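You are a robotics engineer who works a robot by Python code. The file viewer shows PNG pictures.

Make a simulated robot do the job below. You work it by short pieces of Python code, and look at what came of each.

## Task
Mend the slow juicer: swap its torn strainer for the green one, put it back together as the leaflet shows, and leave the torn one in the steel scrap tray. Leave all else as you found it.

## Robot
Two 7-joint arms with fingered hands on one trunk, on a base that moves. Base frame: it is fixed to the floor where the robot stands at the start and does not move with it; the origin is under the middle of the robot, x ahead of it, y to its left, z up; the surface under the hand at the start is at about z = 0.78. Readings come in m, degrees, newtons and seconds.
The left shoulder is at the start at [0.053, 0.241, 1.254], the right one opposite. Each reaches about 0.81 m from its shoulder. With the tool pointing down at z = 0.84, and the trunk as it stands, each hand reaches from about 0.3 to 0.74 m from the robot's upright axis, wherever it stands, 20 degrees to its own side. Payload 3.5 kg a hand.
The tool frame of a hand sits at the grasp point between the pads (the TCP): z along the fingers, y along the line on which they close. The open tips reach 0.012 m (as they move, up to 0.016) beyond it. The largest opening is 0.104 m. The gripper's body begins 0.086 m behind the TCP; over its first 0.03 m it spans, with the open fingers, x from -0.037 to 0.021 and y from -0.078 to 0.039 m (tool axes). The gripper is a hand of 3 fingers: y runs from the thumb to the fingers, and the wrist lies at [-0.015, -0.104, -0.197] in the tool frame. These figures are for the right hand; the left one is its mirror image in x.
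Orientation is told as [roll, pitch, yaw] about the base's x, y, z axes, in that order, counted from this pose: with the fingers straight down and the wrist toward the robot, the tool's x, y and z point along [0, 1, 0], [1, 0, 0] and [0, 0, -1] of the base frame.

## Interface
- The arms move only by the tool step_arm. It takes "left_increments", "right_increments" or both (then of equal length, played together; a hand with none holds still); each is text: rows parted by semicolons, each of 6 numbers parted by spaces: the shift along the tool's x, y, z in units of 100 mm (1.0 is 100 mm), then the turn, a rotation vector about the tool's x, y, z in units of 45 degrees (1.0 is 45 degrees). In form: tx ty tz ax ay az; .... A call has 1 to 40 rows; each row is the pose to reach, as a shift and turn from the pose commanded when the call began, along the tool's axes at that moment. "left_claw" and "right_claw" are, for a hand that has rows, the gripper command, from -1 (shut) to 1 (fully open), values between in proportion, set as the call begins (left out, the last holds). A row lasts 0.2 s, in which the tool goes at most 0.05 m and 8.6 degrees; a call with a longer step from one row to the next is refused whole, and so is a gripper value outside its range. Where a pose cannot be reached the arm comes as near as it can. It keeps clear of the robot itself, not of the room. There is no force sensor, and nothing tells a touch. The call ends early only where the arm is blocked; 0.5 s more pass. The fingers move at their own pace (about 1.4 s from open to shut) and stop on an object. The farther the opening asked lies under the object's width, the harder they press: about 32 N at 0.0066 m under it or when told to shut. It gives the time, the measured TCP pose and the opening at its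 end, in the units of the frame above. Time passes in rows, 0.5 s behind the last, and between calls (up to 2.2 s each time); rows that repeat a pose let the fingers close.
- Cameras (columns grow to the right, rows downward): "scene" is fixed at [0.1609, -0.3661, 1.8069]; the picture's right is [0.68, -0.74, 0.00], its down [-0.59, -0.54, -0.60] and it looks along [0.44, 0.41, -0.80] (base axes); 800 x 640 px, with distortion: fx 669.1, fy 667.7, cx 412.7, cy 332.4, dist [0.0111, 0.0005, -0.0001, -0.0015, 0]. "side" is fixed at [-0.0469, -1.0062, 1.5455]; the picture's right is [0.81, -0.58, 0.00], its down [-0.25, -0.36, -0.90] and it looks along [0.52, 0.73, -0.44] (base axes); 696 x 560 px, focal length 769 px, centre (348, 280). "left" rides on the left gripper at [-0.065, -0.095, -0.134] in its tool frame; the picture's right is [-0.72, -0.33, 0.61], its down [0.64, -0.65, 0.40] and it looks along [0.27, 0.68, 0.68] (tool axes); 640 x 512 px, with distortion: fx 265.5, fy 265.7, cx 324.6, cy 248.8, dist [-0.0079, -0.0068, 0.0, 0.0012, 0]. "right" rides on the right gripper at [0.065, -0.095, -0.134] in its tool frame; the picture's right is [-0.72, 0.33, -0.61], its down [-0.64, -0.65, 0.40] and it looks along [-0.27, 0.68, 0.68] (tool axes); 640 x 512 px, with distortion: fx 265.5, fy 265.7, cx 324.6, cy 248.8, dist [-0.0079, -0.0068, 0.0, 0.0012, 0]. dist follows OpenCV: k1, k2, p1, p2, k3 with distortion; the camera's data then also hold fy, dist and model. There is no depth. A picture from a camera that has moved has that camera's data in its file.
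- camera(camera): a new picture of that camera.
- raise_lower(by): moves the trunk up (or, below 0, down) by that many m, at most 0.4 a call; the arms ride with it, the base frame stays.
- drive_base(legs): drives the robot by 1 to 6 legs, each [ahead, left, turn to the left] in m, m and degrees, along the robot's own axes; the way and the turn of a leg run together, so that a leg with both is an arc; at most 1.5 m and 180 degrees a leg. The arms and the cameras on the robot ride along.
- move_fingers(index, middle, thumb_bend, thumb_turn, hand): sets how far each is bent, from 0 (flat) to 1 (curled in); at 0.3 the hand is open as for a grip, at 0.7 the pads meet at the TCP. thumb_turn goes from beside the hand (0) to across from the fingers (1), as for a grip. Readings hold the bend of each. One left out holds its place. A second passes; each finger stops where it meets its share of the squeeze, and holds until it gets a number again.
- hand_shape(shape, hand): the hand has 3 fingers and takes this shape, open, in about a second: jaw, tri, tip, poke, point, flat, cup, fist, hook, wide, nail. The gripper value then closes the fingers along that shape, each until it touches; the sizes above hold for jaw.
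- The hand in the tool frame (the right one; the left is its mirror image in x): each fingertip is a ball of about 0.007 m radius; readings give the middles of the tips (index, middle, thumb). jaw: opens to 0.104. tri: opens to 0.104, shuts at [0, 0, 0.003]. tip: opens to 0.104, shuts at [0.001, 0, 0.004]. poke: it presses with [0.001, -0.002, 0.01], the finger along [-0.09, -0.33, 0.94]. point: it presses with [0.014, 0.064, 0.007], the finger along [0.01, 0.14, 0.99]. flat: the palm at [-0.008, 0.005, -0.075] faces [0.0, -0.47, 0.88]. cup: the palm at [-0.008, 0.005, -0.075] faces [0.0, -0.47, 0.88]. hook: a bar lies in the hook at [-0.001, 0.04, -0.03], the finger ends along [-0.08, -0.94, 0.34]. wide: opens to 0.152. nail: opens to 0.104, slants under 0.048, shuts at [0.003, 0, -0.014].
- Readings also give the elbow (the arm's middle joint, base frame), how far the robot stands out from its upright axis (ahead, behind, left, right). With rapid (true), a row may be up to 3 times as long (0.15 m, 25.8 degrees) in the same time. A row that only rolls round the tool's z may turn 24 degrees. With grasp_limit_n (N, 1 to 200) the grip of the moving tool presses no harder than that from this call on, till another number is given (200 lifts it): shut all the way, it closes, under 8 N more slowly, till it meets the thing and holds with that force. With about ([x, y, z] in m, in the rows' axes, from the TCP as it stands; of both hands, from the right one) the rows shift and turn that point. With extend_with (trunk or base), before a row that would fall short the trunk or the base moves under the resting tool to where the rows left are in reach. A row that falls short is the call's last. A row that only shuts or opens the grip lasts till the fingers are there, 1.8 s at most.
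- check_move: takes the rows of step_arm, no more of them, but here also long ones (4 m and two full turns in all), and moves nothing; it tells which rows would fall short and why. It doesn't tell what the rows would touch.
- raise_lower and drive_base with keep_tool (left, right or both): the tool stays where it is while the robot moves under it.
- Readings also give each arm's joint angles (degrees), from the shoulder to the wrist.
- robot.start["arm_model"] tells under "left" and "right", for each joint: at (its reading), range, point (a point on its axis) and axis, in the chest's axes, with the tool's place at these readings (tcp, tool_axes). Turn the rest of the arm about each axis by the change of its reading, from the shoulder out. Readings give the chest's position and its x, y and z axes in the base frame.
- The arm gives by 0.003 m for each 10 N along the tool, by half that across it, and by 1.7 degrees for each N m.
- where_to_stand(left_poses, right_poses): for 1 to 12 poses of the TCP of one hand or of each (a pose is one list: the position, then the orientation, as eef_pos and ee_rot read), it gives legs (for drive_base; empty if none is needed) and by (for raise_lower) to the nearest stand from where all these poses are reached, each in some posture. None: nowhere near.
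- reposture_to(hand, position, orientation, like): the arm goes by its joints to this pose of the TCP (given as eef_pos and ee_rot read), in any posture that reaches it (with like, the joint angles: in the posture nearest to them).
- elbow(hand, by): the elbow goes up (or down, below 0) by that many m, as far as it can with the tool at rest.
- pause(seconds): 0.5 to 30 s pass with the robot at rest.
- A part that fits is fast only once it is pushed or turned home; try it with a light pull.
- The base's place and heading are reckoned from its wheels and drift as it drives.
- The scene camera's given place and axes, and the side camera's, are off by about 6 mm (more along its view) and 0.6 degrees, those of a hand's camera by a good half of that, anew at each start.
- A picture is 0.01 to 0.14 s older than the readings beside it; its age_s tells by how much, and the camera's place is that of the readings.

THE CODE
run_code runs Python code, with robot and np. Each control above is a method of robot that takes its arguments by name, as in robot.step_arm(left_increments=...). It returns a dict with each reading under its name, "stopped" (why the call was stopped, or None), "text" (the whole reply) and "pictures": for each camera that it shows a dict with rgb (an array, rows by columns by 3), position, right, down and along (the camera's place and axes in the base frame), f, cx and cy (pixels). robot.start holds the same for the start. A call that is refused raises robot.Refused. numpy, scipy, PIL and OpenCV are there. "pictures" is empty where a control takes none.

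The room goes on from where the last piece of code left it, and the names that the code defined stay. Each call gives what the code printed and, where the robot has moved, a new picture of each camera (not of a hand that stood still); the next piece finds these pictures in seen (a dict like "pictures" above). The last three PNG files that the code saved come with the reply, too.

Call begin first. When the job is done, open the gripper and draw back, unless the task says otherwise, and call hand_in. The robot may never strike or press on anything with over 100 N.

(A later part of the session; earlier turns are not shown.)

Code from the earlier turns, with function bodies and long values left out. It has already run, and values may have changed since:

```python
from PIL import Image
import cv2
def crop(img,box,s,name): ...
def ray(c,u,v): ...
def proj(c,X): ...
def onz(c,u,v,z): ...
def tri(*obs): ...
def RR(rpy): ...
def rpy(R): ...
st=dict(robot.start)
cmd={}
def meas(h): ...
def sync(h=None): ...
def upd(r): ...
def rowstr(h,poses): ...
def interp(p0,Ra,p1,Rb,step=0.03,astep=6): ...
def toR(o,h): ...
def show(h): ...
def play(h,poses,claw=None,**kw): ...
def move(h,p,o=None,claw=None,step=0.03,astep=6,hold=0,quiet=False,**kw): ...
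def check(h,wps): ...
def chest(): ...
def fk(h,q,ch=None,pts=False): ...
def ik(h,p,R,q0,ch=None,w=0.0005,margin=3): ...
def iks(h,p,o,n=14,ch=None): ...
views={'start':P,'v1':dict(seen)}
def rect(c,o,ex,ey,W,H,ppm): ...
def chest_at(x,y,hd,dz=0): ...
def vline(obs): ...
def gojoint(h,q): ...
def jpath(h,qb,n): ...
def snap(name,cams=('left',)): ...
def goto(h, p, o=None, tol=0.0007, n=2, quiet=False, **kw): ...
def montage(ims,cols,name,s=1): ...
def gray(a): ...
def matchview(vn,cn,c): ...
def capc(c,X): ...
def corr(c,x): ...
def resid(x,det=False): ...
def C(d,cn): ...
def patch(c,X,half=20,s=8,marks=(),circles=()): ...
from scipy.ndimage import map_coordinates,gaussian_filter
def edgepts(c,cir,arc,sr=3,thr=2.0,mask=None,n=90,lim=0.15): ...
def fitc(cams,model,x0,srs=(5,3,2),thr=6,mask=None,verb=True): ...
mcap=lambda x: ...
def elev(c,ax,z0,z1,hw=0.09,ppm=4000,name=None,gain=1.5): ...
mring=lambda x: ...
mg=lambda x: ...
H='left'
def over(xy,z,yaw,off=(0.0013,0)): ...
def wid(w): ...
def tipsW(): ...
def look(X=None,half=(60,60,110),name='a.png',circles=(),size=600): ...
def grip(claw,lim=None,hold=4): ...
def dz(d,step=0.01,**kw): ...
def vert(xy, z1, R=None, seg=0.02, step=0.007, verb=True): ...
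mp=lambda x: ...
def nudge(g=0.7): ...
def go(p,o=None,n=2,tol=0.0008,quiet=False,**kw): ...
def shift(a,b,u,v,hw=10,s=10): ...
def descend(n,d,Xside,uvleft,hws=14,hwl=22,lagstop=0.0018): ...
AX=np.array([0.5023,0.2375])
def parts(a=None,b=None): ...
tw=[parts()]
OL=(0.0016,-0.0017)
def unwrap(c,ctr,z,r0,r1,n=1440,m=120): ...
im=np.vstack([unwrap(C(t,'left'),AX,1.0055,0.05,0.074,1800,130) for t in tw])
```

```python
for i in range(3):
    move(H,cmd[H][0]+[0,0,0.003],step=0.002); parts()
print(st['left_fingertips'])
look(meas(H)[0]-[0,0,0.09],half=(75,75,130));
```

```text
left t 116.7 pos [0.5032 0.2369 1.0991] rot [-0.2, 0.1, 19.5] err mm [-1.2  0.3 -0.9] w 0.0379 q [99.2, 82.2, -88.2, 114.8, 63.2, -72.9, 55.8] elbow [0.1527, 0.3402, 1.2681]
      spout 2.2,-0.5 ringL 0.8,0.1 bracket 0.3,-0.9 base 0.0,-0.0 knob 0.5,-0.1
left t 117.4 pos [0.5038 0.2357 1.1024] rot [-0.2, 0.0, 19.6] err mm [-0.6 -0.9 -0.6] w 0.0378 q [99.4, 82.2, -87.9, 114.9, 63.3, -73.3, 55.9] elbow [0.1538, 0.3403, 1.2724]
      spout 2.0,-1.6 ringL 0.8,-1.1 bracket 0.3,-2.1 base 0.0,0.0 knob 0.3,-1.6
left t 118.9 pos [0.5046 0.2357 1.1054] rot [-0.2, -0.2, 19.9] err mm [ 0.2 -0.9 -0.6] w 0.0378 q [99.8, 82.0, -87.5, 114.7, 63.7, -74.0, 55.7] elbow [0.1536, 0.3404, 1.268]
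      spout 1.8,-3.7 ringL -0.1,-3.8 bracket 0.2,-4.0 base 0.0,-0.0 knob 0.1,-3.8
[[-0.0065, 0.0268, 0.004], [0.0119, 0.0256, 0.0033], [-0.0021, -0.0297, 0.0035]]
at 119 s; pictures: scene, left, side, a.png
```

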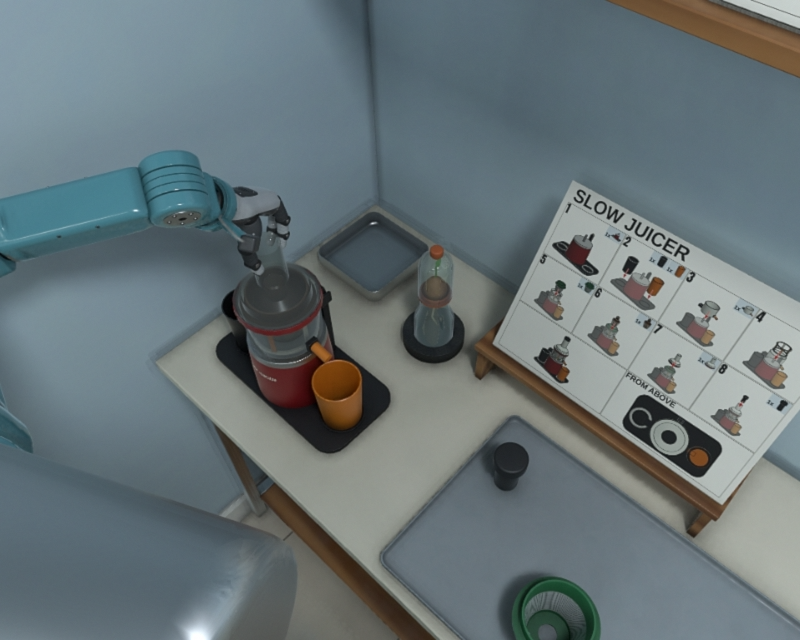

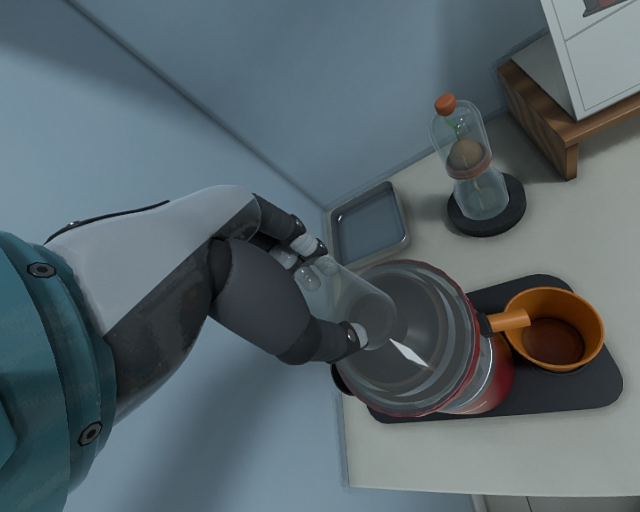

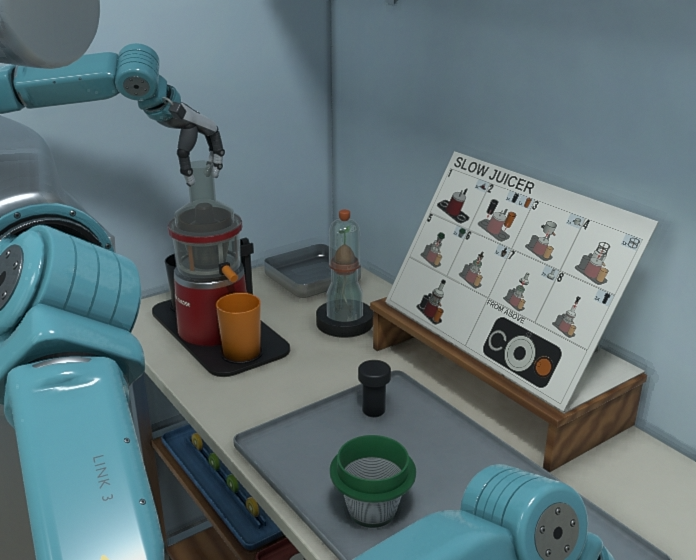

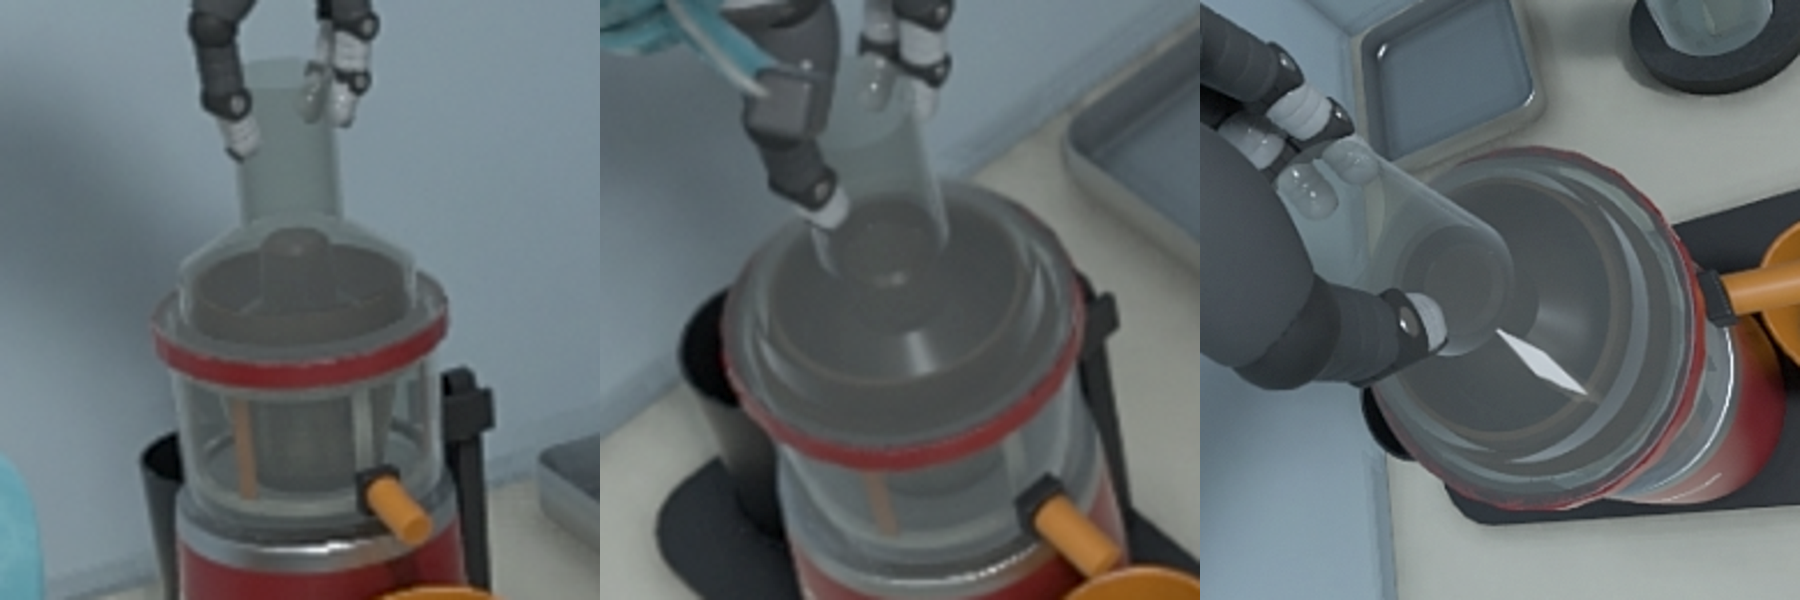

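```python
for i in range(3): move(H,cmd[H][0]-[0,0,0.003],step=0.002,quiet=True)
show(H); tw.append(parts())
def ringprofile(c,z=1.0065,a0=280,a1=355,ctr=None):
    ctr=AX if ctr is None else ctr
    u=unwrap(c,ctr,z,0.060,0.076,1440,160).astype(float)
    g=gaussian_filter(u,(1.5,1.5,0)); d=np.linalg.norm(g[2:]-g[:-2],axis=2)
    return u,d
def facet(c,z=1.0065,arc=(275,350),ctr=None):
    u,d=ringprofile(c,z,ctr=ctr); A=np.arange(arc[0]*4,arc[1]*4); rr=[]
    for i in A:
        col=d[:,i%1440]; j=col.argmax(); w=np.clip(col[max(0,j-10):j+11]-0.5*col[j],0,None); rr.append((w*np.arange(max(0,j-10),max(0,j-10)+len(w))).sum()/w.sum())
    rr=-np.array(rr)*0.1; A=A/4; rr-=np.polyval(np.polyfit(A-A.mean(),rr,3),A-A.mean())
    return A,rr
import matplotlib; matplotlib.use('Agg'); import matplotlib.pyplot as plt
fig,ax=plt.subplots(figsize=(12,9))
for k,t in enumerate([views['lid_seated']]+tw):
    A,rr=facet(C(t,'left'),arc=(284,348)); ax.plot(A,rr-k*1.0)
    amp=[abs((rr*np.exp(-1j*np.radians(A)*n)).mean()*2) for n in range(12,50)]; n=24
    z=(rr*np.exp(-1j*np.radians(A)*n)).mean()*2; print(k,'best n',12+np.argmax(amp),'amp',round(abs(z),2),'phase deg',round(-np.degrees(np.angle(z))/n%(360/n),1))
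ax.grid(); fig.savefig('a.png')
```

```text
left t 121.0 pos [0.5041 0.2353 1.1007] rot [-0.4, -0.1, 20.0] err mm [-0.3 -1.3  3.7] w 0.0384 q [98.9, 82.2, -87.9, 115.0, 62.8, -73.1, 56.5] elbow [0.1511, 0.3407, 1.2673]
      spout 1.6,-0.2 ringL 0.6,0.2 bracket 0.3,-0.7 base 0.0,-0.0 knob 0.4,-0.2
Traceback (most recent call last):
  File "code41", line 15, in <module>
    import matplotlib; matplotlib.use('Agg'); import matplotlib.pyplot as plt
    ^^^^^^^^^^^^^^^^^
ModuleNotFoundError: No module named 'matplotlib'
at 121 s; pictures: scene, left, side
```

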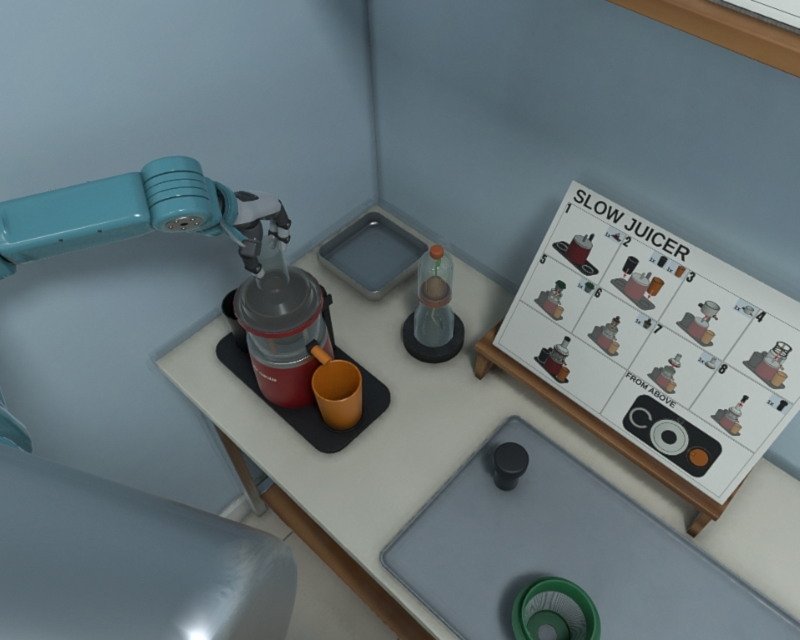

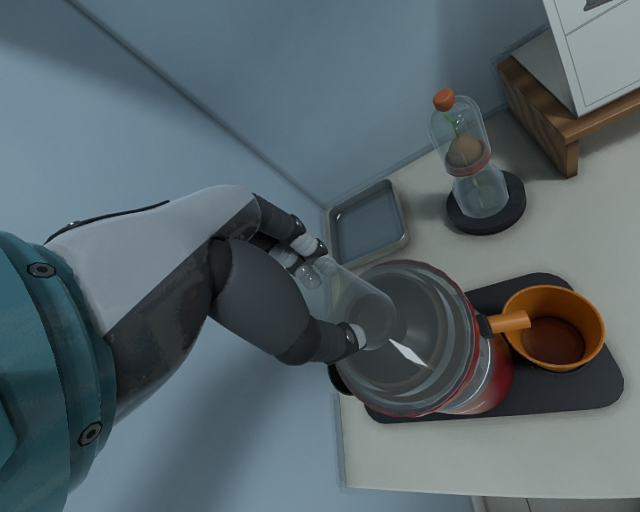

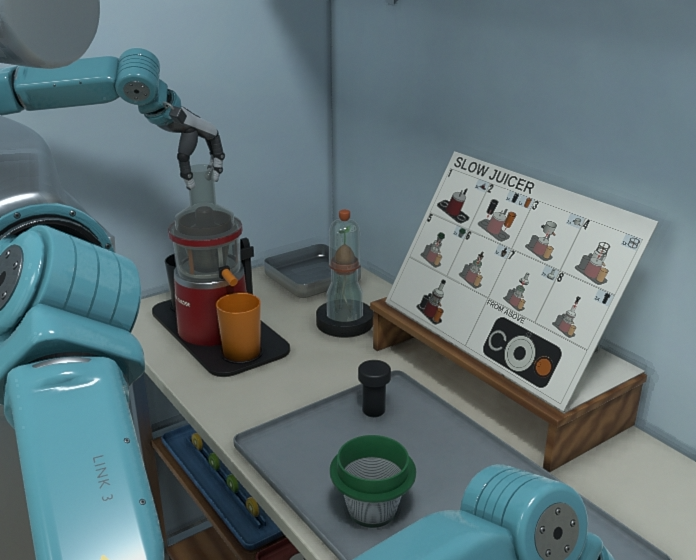

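```python
move(H,cmd[H][0]+[0,0,0.002],step=0.002)
img=np.full((900,1300,3),255,np.uint8)
for k,t in enumerate([views['lid_seated']]+tw):
    A,rr=facet(C(t,'left'),arc=(284,348))
    cv2.polylines(img,[np.c_[(A-284)*20,60+k*105-rr*120].astype(np.int32)],False,(0,0,0),1)
    amp=[abs((rr*np.exp(-1j*np.radians(A)*n)).mean()*2) for n in range(12,50)]; n=24
    z=(rr*np.exp(-1j*np.radians(A)*n)).mean()*2; print(k,'yaw',round(rpy(t['pose'][1])[2],1),'best n',12+np.argmax(amp),'amp',round(abs(z),2),'phase deg',round(-np.degrees(np.angle(z))/n%(360/n),1))
Image.fromarray(img).save('a.png')
```

```text
left t 121.5 pos [0.504  0.2357 1.1002] rot [-0.3, -0.1, 20.0] err mm [-0.4 -0.9  1.2] w 0.0384 q [99.0, 82.2, -87.8, 115.1, 62.9, -73.4, 56.5] elbow [0.1511, 0.3407, 1.2673]
0 yaw -0.1 best n 23 amp 0.67 phase deg 2.1
1 yaw 0.0 best n 23 amp 0.62 phase deg 2.4
2 yaw 4.0 best n 24 amp 0.48 phase deg 2.9
3 yaw 7.7 best n 25 amp 0.23 phase deg 4.4
4 yaw 11.6 best n 27 amp 0.17 phase deg 1.2
5 yaw 15.5 best n 24 amp 0.25 phase deg 8.4
6 yaw 19.4 best n 24 amp 0.27 phase deg 14.5
7 yaw 20.0 best n 24 amp 0.3 phase deg 3.7
at 122 s; pictures: scene, side, a.png
```

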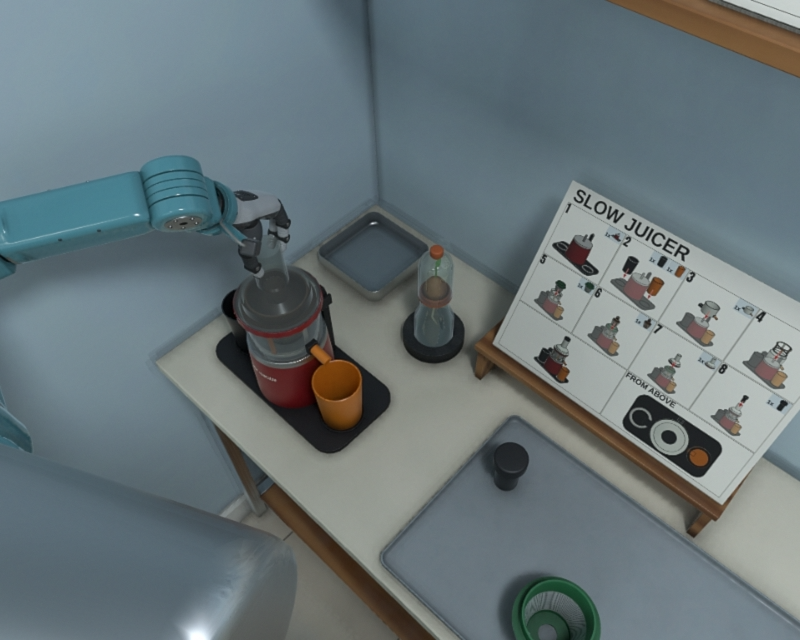

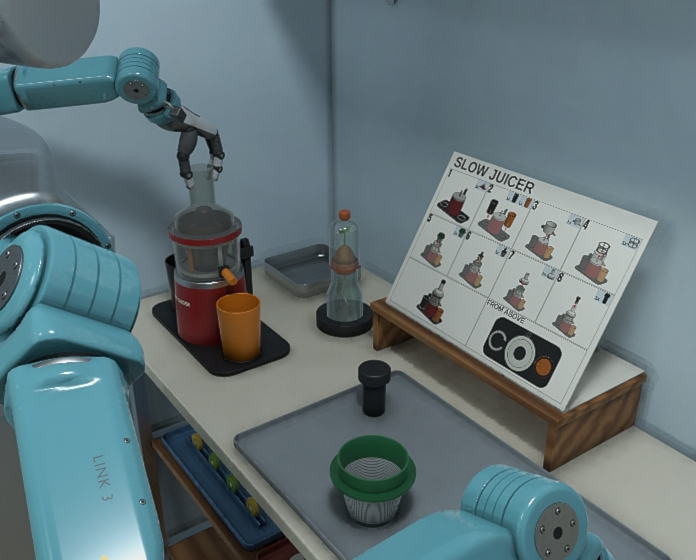

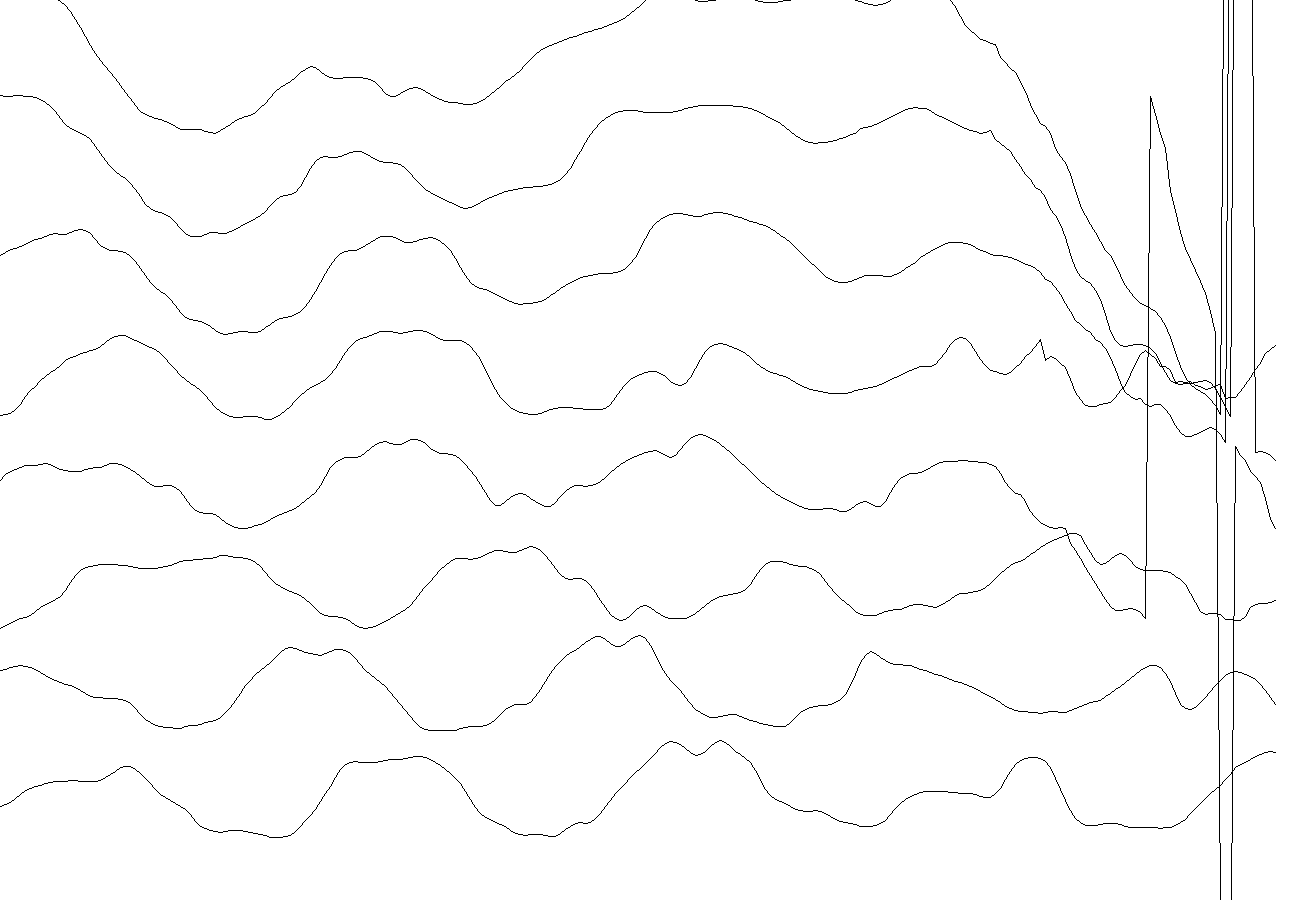

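```python
def phase(t,arc=(285,330),z=1.0065,ctr=None):
    A,rr=facet(C(t,'left'),z,arc=arc,ctr=ctr); zz=(rr*np.exp(-1j*np.radians(A)*24)).mean()*2
    return round(float(-np.degrees(np.angle(zz))/24%15),1),round(float(abs(zz)),2)
print([phase(t) for t in [views['lid_seated']]+tw])
for yaw in [24,28,32,36]:
    move(H,*over(AX,1.099,yaw,OL),astep=2,hold=1); tw.append(parts()); print('     ',st['left_fingertips'],phase(tw[-1],(290+yaw-20,335+yaw-20)))
    if st['left_fingertips'][2][0]>0.0028: print('load'); break
```

```text
[(0.5, 0.18), (1.5, 0.25), (3.7, 0.27), (4.6, 0.27), (3.3, 0.23), (8.8, 0.23), (14.6, 0.33), (3.8, 0.28)]
left t 122.4 pos [0.5045 0.2356 1.1019] rot [0.0, -0.2, 24.1] err mm [-0.  -1.1  2.9] w 0.0384 q [98.9, 81.0, -87.6, 115.1, 61.1, -76.3, 61.1] elbow [0.1589, 0.3393, 1.2702]
      spout 1.5,-1.6 ringL 0.5,-0.9 bracket 0.2,-1.6 base 0.0,0.0 knob 0.0,-1.3
      [[-0.0066, 0.0258, 0.0033], [0.0111, 0.0269, 0.0043], [0.0022, -0.031, 0.0028]] (5.6, 0.25)
left t 123.3 pos [0.5057 0.2368 1.1001] rot [0.0, -0.3, 27.9] err mm [ 1.1 -0.1  1.1] w 0.0376 q [98.7, 79.9, -87.4, 115.4, 59.6, -79.0, 65.6] elbow [0.1655, 0.3407, 1.2688]
      spout 1.6,-1.6 ringL 0.5,-0.9 bracket 0.2,-1.6 base 0.0,-0.0 knob 0.1,-1.3
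      [[-0.0074, 0.0253, 0.004], [0.0111, 0.0269, 0.0043], [0.0028, -0.0296, 0.003]] (4.6, 0.32)
left t 123.9 pos [0.5046 0.2366 1.1012] rot [-0.2, -0.2, 32.1] err mm [ 0.  -0.4  2.2] w 0.0377 q [98.5, 79.0, -87.3, 115.5, 58.7, -81.8, 70.0] elbow [0.1686, 0.34, 1.2702]
      spout 2.0,-1.2 ringL 0.3,-1.2 bracket 0.3,-1.6 base 0.0,0.0 knob 0.2,-0.9
      [[-0.0067, 0.0249, 0.0041], [0.0106, 0.0267, 0.004], [-0.0019, -0.0306, 0.0037]] (1.6, 0.73)
left t 125.0 pos [0.5042 0.2365 1.101 ] rot [0.0, -0.1, 36.2] err mm [-0.4 -0.7  2. ] w 0.0376 q [98.4, 77.8, -87.1, 115.4, 57.7, -84.8, 74.3] elbow [0.1714, 0.3363, 1.2704]
      spout 2.0,-0.9 ringL 1.1,-0.2 bracket 0.3,-1.4 base 0.0,0.0 knob 0.1,-0.7
      [[-0.0067, 0.0249, 0.0041], [0.0106, 0.0267, 0.004], [-0.0019, -0.0306, 0.0037]] (2.1, 0.58)
at 125 s; pictures: scene, left, side
```

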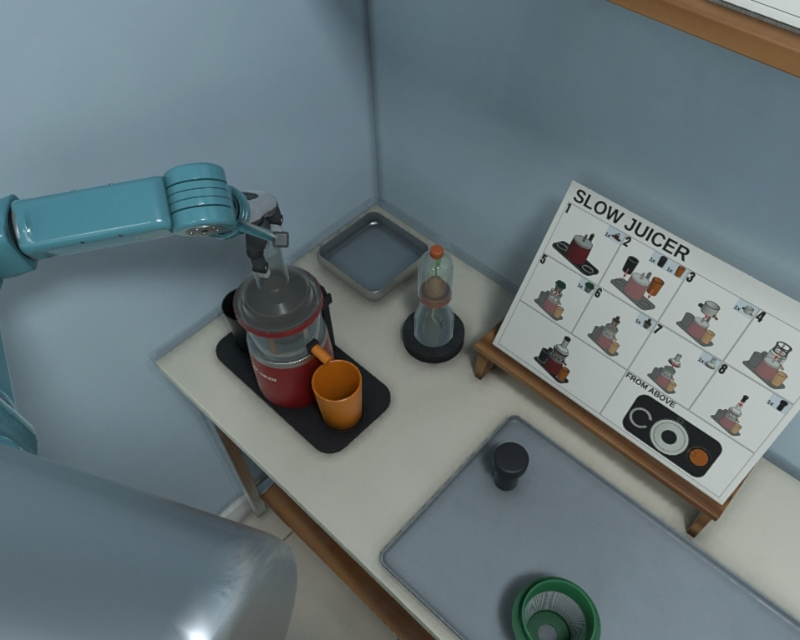

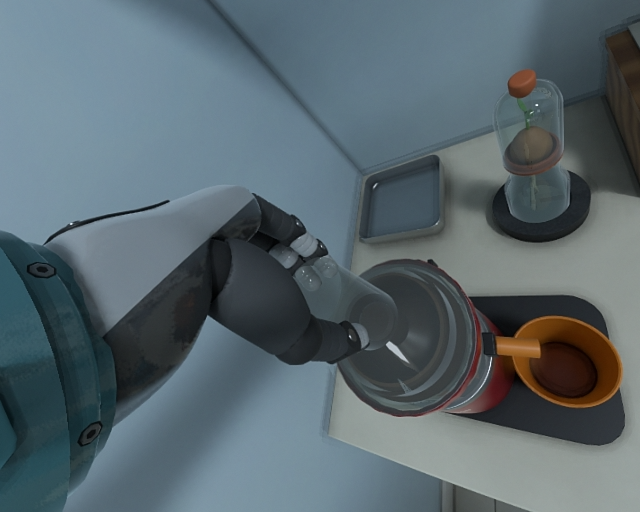

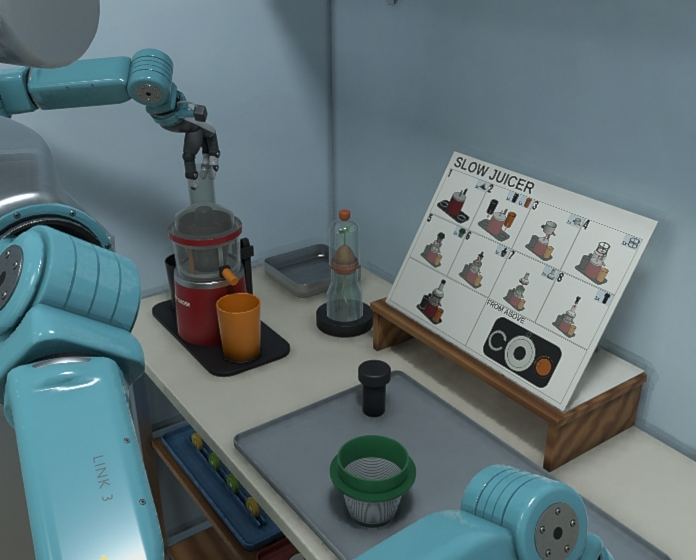

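```python
print([phase(t,(290,330)) for t in tw])
for i in range(3):
    move(H,cmd[H][0]+[0,0,0.003],step=0.002); b=parts(); print(phase(b,(290,330),z=1.0065+meas(H)[0][2]-1.1))
print(st['left_fingertips'])
look(meas(H)[0]-[0,0,0.09],half=(75,75,130));
```

```text
[(1.9, 0.23), (3.8, 0.29), (4.5, 0.27), (3.5, 0.25), (9.3, 0.23), (14.6, 0.31), (3.7, 0.31), (5.4, 0.26), (6.2, 0.2), (1.3, 0.34), (5.0, 0.17)]
left t 125.6 pos [0.5037 0.2381 1.1023] rot [-0.1, -0.1, 36.2] err mm [-0.9  0.9  0.3] w 0.0378 q [98.6, 77.8, -86.9, 115.5, 58.0, -85.2, 74.1] elbow [0.173, 0.3383, 1.2732]
      spout 1.5,-1.8 ringL -0.1,-1.9 bracket 0.2,-2.5 base 0.0,0.0 knob -0.2,-1.9
(3.8, 0.16)
left t 126.3 pos [0.5036 0.2371 1.1064] rot [0.0, 0.0, 36.2] err mm [-1.  -0.1  1.4] w 0.0378 q [98.9, 77.5, -86.5, 115.1, 58.4, -85.6, 73.7] elbow [0.175, 0.338, 1.2723]
      spout 1.1,-3.9 ringL 0.2,-4.0 bracket 0.3,-3.8 base 0.0,0.0 knob 0.2,-3.9
(3.3, 0.12)
left t 127.0 pos [0.5043 0.237  1.1089] rot [0.0, 0.0, 36.3] err mm [-0.3 -0.2  0.9] w 0.0378 q [99.1, 77.5, -86.3, 115.2, 58.6, -86.1, 73.7] elbow [0.175, 0.338, 1.2723]
      spout -0.1,-4.7 ringL -0.4,-4.7 bracket -0.1,-4.6 base 0.0,-0.0 knob -0.5,-4.9
(3.7, 0.11)
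[[-0.0067, 0.0249, 0.0041], [0.0106, 0.0267, 0.004], [-0.0012, -0.03, 0.0031]]
at 127 s; pictures: scene, left, side, a.png
```

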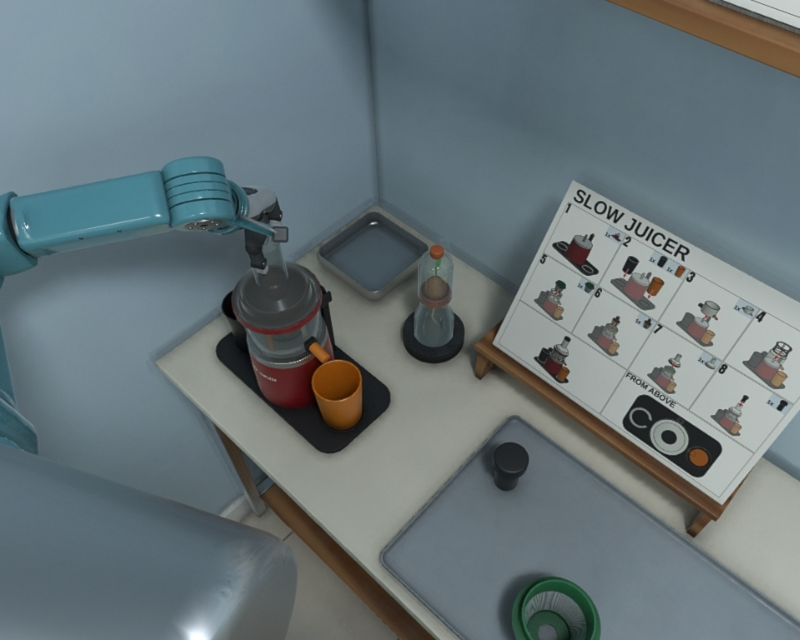

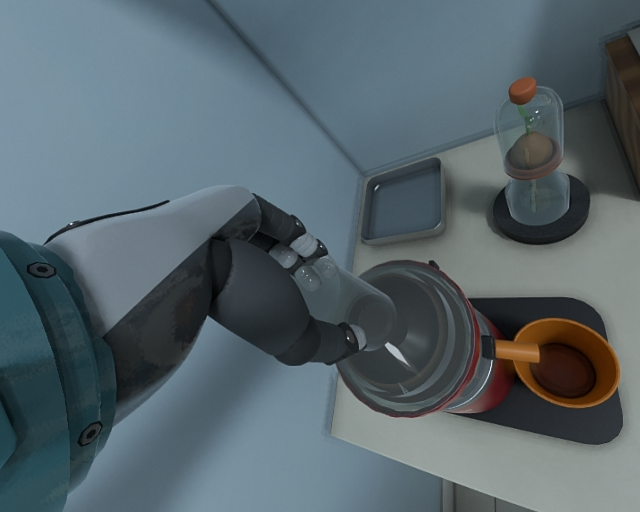

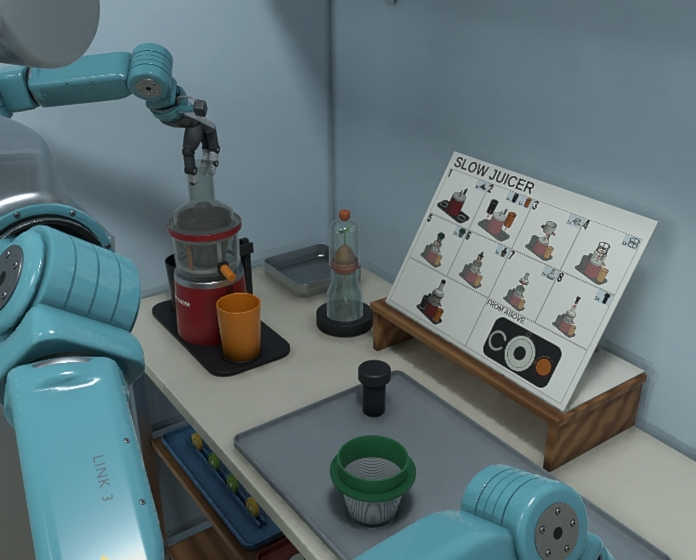

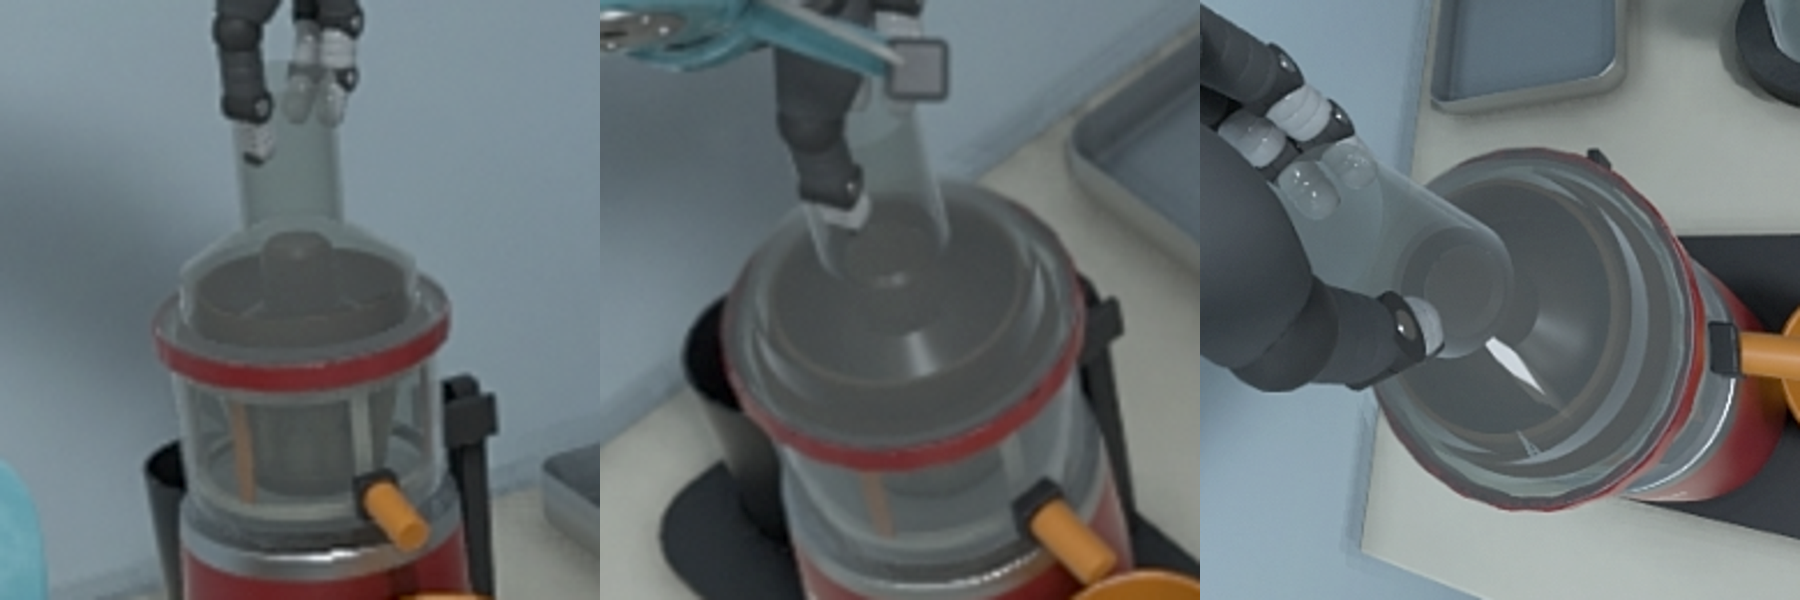

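```python
move(H,*over(AX,1.105,36,OL),step=0.002); parts()
for yaw in [40,44,48,52,56]:
    move(H,*over(AX,1.105,yaw,OL),astep=2,hold=1); tw.append(parts()); print('     ',st['left_fingertips'],phase(tw[-1],(295,335),z=1.013))
look(meas(H)[0]-[0,0,0.09],half=(75,75,130));
```

```text
left t 127.4 pos [0.5038 0.2364 1.106 ] rot [0.0, -0.1, 36.3] err mm [-0.8 -0.8  1. ] w 0.0378 q [98.8, 77.6, -86.4, 115.4, 58.3, -85.8, 74.0] elbow [0.1749, 0.3358, 1.271]
      spout -0.0,-3.6 ringL 0.3,-3.4 bracket -0.0,-3.6 base 0.0,0.0 knob -0.4,-3.6
left t 128.2 pos [0.504  0.2352 1.1061] rot [0.0, -0.1, 39.9] err mm [-0.6 -2.2  1.1] w 0.0378 q [98.6, 76.5, -86.4, 115.2, 57.6, -88.3, 77.7] elbow [0.1821, 0.3314, 1.2697]
      spout 1.1,-3.6 ringL -0.0,-3.0 bracket -0.2,-3.7 base 0.0,0.0 knob -0.4,-3.2
      [[-0.0067, 0.0249, 0.0041], [0.0106, 0.0267, 0.004], [0.001, -0.0304, 0.0029]] (13.3, 0.47)
left t 129.0 pos [0.5043 0.2353 1.1063] rot [-0.2, -0.1, 44.2] err mm [-0.3 -2.2  1.3] w 0.0378 q [99.2, 75.0, -87.7, 114.7, 56.9, -90.8, 82.3] elbow [0.1922, 0.3316, 1.2755]
      spout 1.3,-3.8 ringL 0.1,-3.2 bracket 0.0,-3.9 base 0.0,0.0 knob -0.3,-3.3
      [[-0.0067, 0.0249, 0.0041], [0.0106, 0.0267, 0.004], [0.001, -0.0304, 0.0029]] (12.8, 0.88)
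left t 129.7 pos [0.5036 0.2367 1.1065] rot [-0.3, 0.0, 48.3] err mm [-1.  -1.   1.5] w 0.0378 q [99.1, 73.7, -87.5, 113.9, 56.7, -93.6, 86.0] elbow [0.1914, 0.3271, 1.2751]
      spout 1.4,-4.1 ringL -0.6,-4.1 bracket -0.0,-4.0 base 0.0,0.0 knob -0.4,-3.6
      [[-0.0067, 0.0249, 0.0041], [0.0106, 0.0267, 0.004], [0.001, -0.0304, 0.0029]] (12.9, 1.37)
left t 130.4 pos [0.5036 0.2365 1.1061] rot [0.0, -0.1, 52.0] err mm [-1.  -1.4  1.1] w 0.0378 q [98.9, 72.2, -87.5, 113.2, 56.4, -96.4, 89.5] elbow [0.1994, 0.3245, 1.2734]
      spout 1.6,-3.6 ringL 0.4,-3.4 bracket 0.1,-3.9 base 0.0,0.0 knob -0.1,-3.4
      [[-0.0067, 0.0249, 0.0041], [0.0106, 0.0267, 0.004], [-0.0005, -0.0293, 0.0038]] (8.1, 2.1)
left t 131.0 pos [0.5038 0.2379 1.1057] rot [-0.1, 0.0, 56.1] err mm [-0.8 -0.1  0.7] w 0.0378 q [98.6, 70.9, -87.3, 112.5, 56.4, -99.1, 93.3] elbow [0.2101, 0.3227, 1.2757]
      spout 1.9,-3.0 ringL -0.0,-2.9 bracket 0.1,-3.7 base 0.0,-0.0 knob -0.3,-2.9
      [[-0.0067, 0.0249, 0.0041], [0.0106, 0.0267, 0.004], [-0.0005, -0.0293, 0.0038]] (6.4, 1.05)
at 131 s; pictures: scene, left, side, a.png
```

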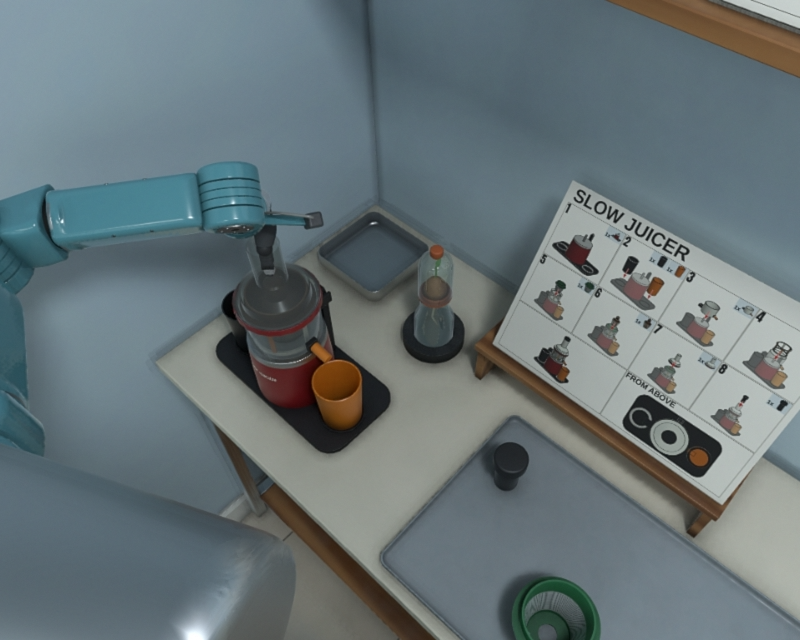

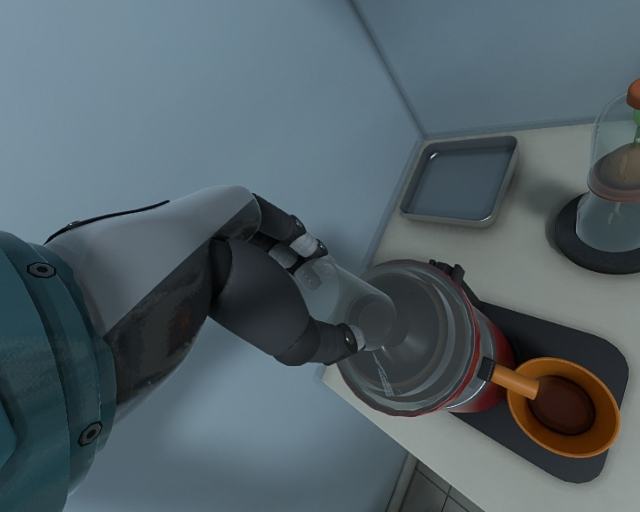

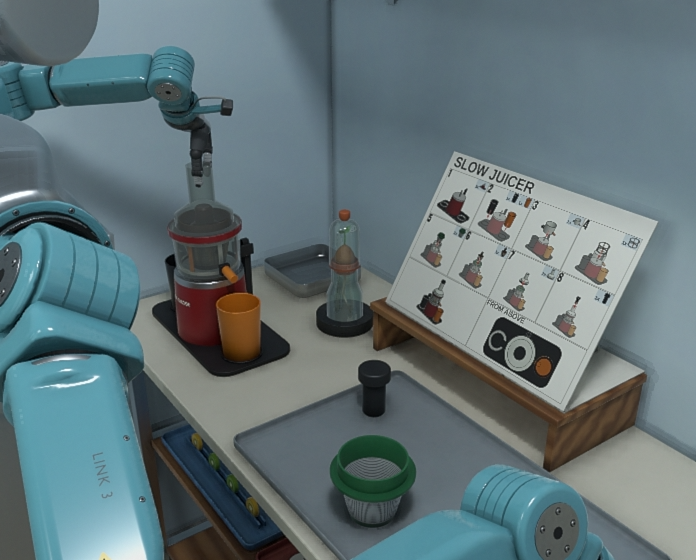

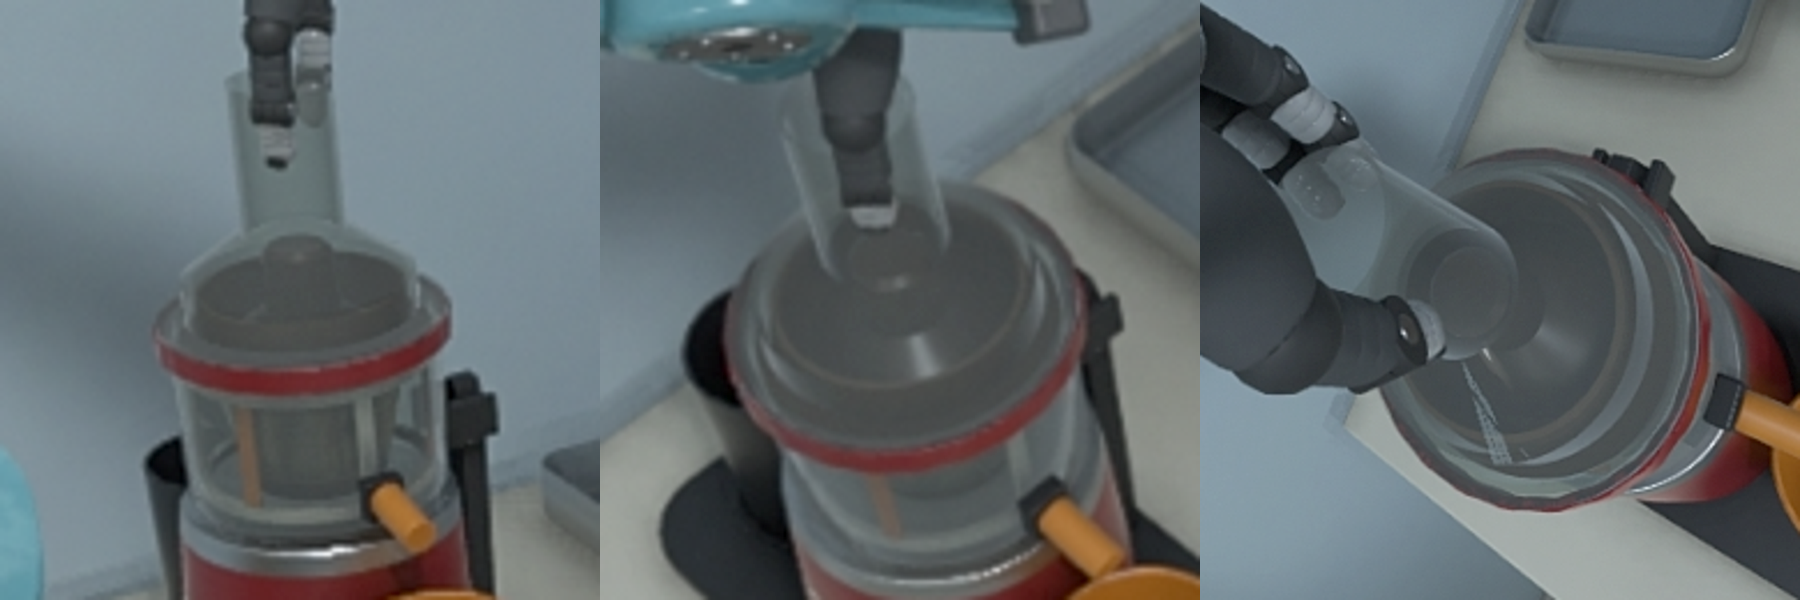

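```python
move(H,*over(AX,1.0985,56,OL),step=0.002); parts()
for yaw in [44,32,20,8,-4,-12]:
    move(H,*over(AX,1.0985,yaw,OL),astep=3); tw.append(parts()); print('     ',st['left_fingertips'],phase(tw[-1],(288,328)))
move(H,*over(AX,1.0985,-8,OL),astep=3); parts()
grip(wid(0.07),hold=2); b=parts(); print(phase(b,(285,320))); views['lid_seated2']=b
sd=C(b,'side'); sc=C(b,'scene'); lf=C(b,'left')
Xs=np.array([0.5025,0.15,0.93])
ims=[]
for c,hf in [(sd,25),(sc,25),(lf,40)]:
    u,v=proj(c,Xs)[0]; print(int(u)-hf,int(v)-hf,600//(2*hf)); ims.append(cv2.resize(patch(c,Xs,hf,600//(2*hf)),(600,600)) if hf==25 else np.pad(patch(c,Xs,hf,7),((0,40),(0,40),(0,0))))
Image.fromarray(np.hstack(ims)).save('a.png')
```

```text
left t 132.0 pos [0.5038 0.2356 1.101 ] rot [-0.1, -0.1, 56.1] err mm [-0.8 -2.4  2.5] w 0.0375 q [98.0, 71.0, -87.6, 112.7, 55.9, -98.5, 93.9] elbow [0.2072, 0.3209, 1.2716]
      spout 2.0,-0.7 ringL 0.6,0.1 bracket 0.3,-1.3 base 0.0,-0.0 knob 0.1,-0.3
left t 133.3 pos [0.5034 0.235  1.1007] rot [0.0, -0.3, 44.5] err mm [-1.2 -2.5  2.2] w 0.0381 q [97.3, 75.0, -86.8, 115.1, 55.8, -90.9, 83.1] elbow [0.186, 0.3316, 1.2707]
      spout 0.7,0.1 ringL 0.3,-0.3 bracket 0.3,-0.6 base 0.0,0.0 knob 0.0,-0.1
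      [[-0.0056, 0.0263, 0.0041], [0.0106, 0.0267, 0.004], [-0.0025, -0.0297, 0.003]] (10.7, 0.83)
left t 134.4 pos [0.504  0.2352 1.0998] rot [0.3, -0.4, 32.5] err mm [-0.6 -1.8  1.3] w 0.0382 q [96.6, 78.6, -85.9, 115.8, 57.6, -82.4, 70.8] elbow [0.1699, 0.3353, 1.2722]
      spout -0.4,0.2 ringL -0.1,0.0 bracket -0.0,-0.1 base 0.0,-0.0 knob -0.3,-0.1
      [[-0.0056, 0.0263, 0.0041], [0.011, 0.0264, 0.0043], [0.0005, -0.0296, 0.0029]] (13.7, 0.26)
left t 135.6 pos [0.504  0.2352 1.0996] rot [0.3, -0.4, 20.6] err mm [-0.4 -1.4  1.1] w 0.0386 q [95.7, 81.9, -85.0, 115.3, 61.6, -73.9, 57.2] elbow [0.1541, 0.3412, 1.2666]
      spout -0.7,-0.0 ringL 0.1,-0.1 bracket 0.0,-0.1 base 0.0,0.0 knob -0.3,-0.2
      [[-0.0056, 0.0263, 0.0041], [0.0116, 0.0263, 0.0041], [-0.0009, -0.0295, 0.0035]] (5.8, 0.29)
left t 136.8 pos [0.5056 0.2355 1.1009] rot [0.4, -0.3, 8.6] err mm [ 1.4 -0.7  2.4] w 0.0386 q [95.0, 83.9, -84.2, 113.0, 68.1, -66.7, 41.9] elbow [0.1422, 0.3433, 1.2698]
      spout -0.8,0.0 ringL -0.5,-0.5 bracket 0.1,-0.1 base 0.0,-0.0 knob 0.0,-0.4
      [[-0.0055, 0.0263, 0.0039], [0.0116, 0.0263, 0.0041], [-0.002, -0.0297, 0.0025]] (12.2, 0.23)
left t 138.5 pos [0.5045 0.2352 1.0995] rot [0.3, -0.5, -3.6] err mm [ 0.6 -0.6  1. ] w 0.038 q [94.1, 85.1, -83.3, 109.5, 77.3, -60.9, 24.1] elbow [0.134, 0.3435, 1.2662]
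      spout -0.7,-0.5 ringL 0.0,-1.0 bracket 0.1,-0.0 base 0.0,0.0 knob 0.1,-0.7
      [[-0.0072, 0.0238, 0.0038], [0.0116, 0.0263, 0.0041], [-0.0021, -0.0286, 0.0029]] (5.4, 0.2)
left t 139.6 pos [0.5037 0.2344 1.0993] rot [0.2, -0.3, -11.6] err mm [ 0.1 -1.2  0.8] w 0.0377 q [93.5, 85.4, -82.8, 106.8, 84.1, -59.1, 11.9] elbow [0.1338, 0.3456, 1.2645]
      spout -0.7,-0.5 ringL -0.4,-0.6 bracket 0.1,-0.1 base 0.0,0.0 knob -0.1,-0.6
      [[-0.0072, 0.0238, 0.0038], [0.0116, 0.0263, 0.0041], [-0.0031, -0.029, 0.0032]] (1.0, 0.21)
left t 140.3 pos [0.5035 0.2344 1.0997] rot [-0.1, -0.5, -7.9] err mm [-0.3 -1.3  1.2] w 0.0377 q [93.4, 85.5, -82.6, 108.1, 81.3, -59.7, 17.4] elbow [0.1336, 0.3451, 1.2667]
      spout -0.9,-0.8 ringL -0.2,-0.8 bracket 0.1,-0.3 base 0.0,-0.0 knob -0.2,-0.8
w 0.0722 [[-0.0063, 0.0417, 0.0044], [0.0125, 0.0419, 0.0039], [-0.0007, -0.0435, 0.003]] [0.43, 0.43, 0.42, 0.99] [0.5022, 0.2347, 1.0985] [-0.1, -0.5, -7.9]
      spout -0.8,-0.1 ringL 0.1,-0.2 bracket 0.2,-0.0 base 0.0,0.0 knob -0.0,-0.3
(14.8, 0.22)
204 254 12
296 332 12
442 246 7
at 142 s; pictures: scene, left, side, a.png
```

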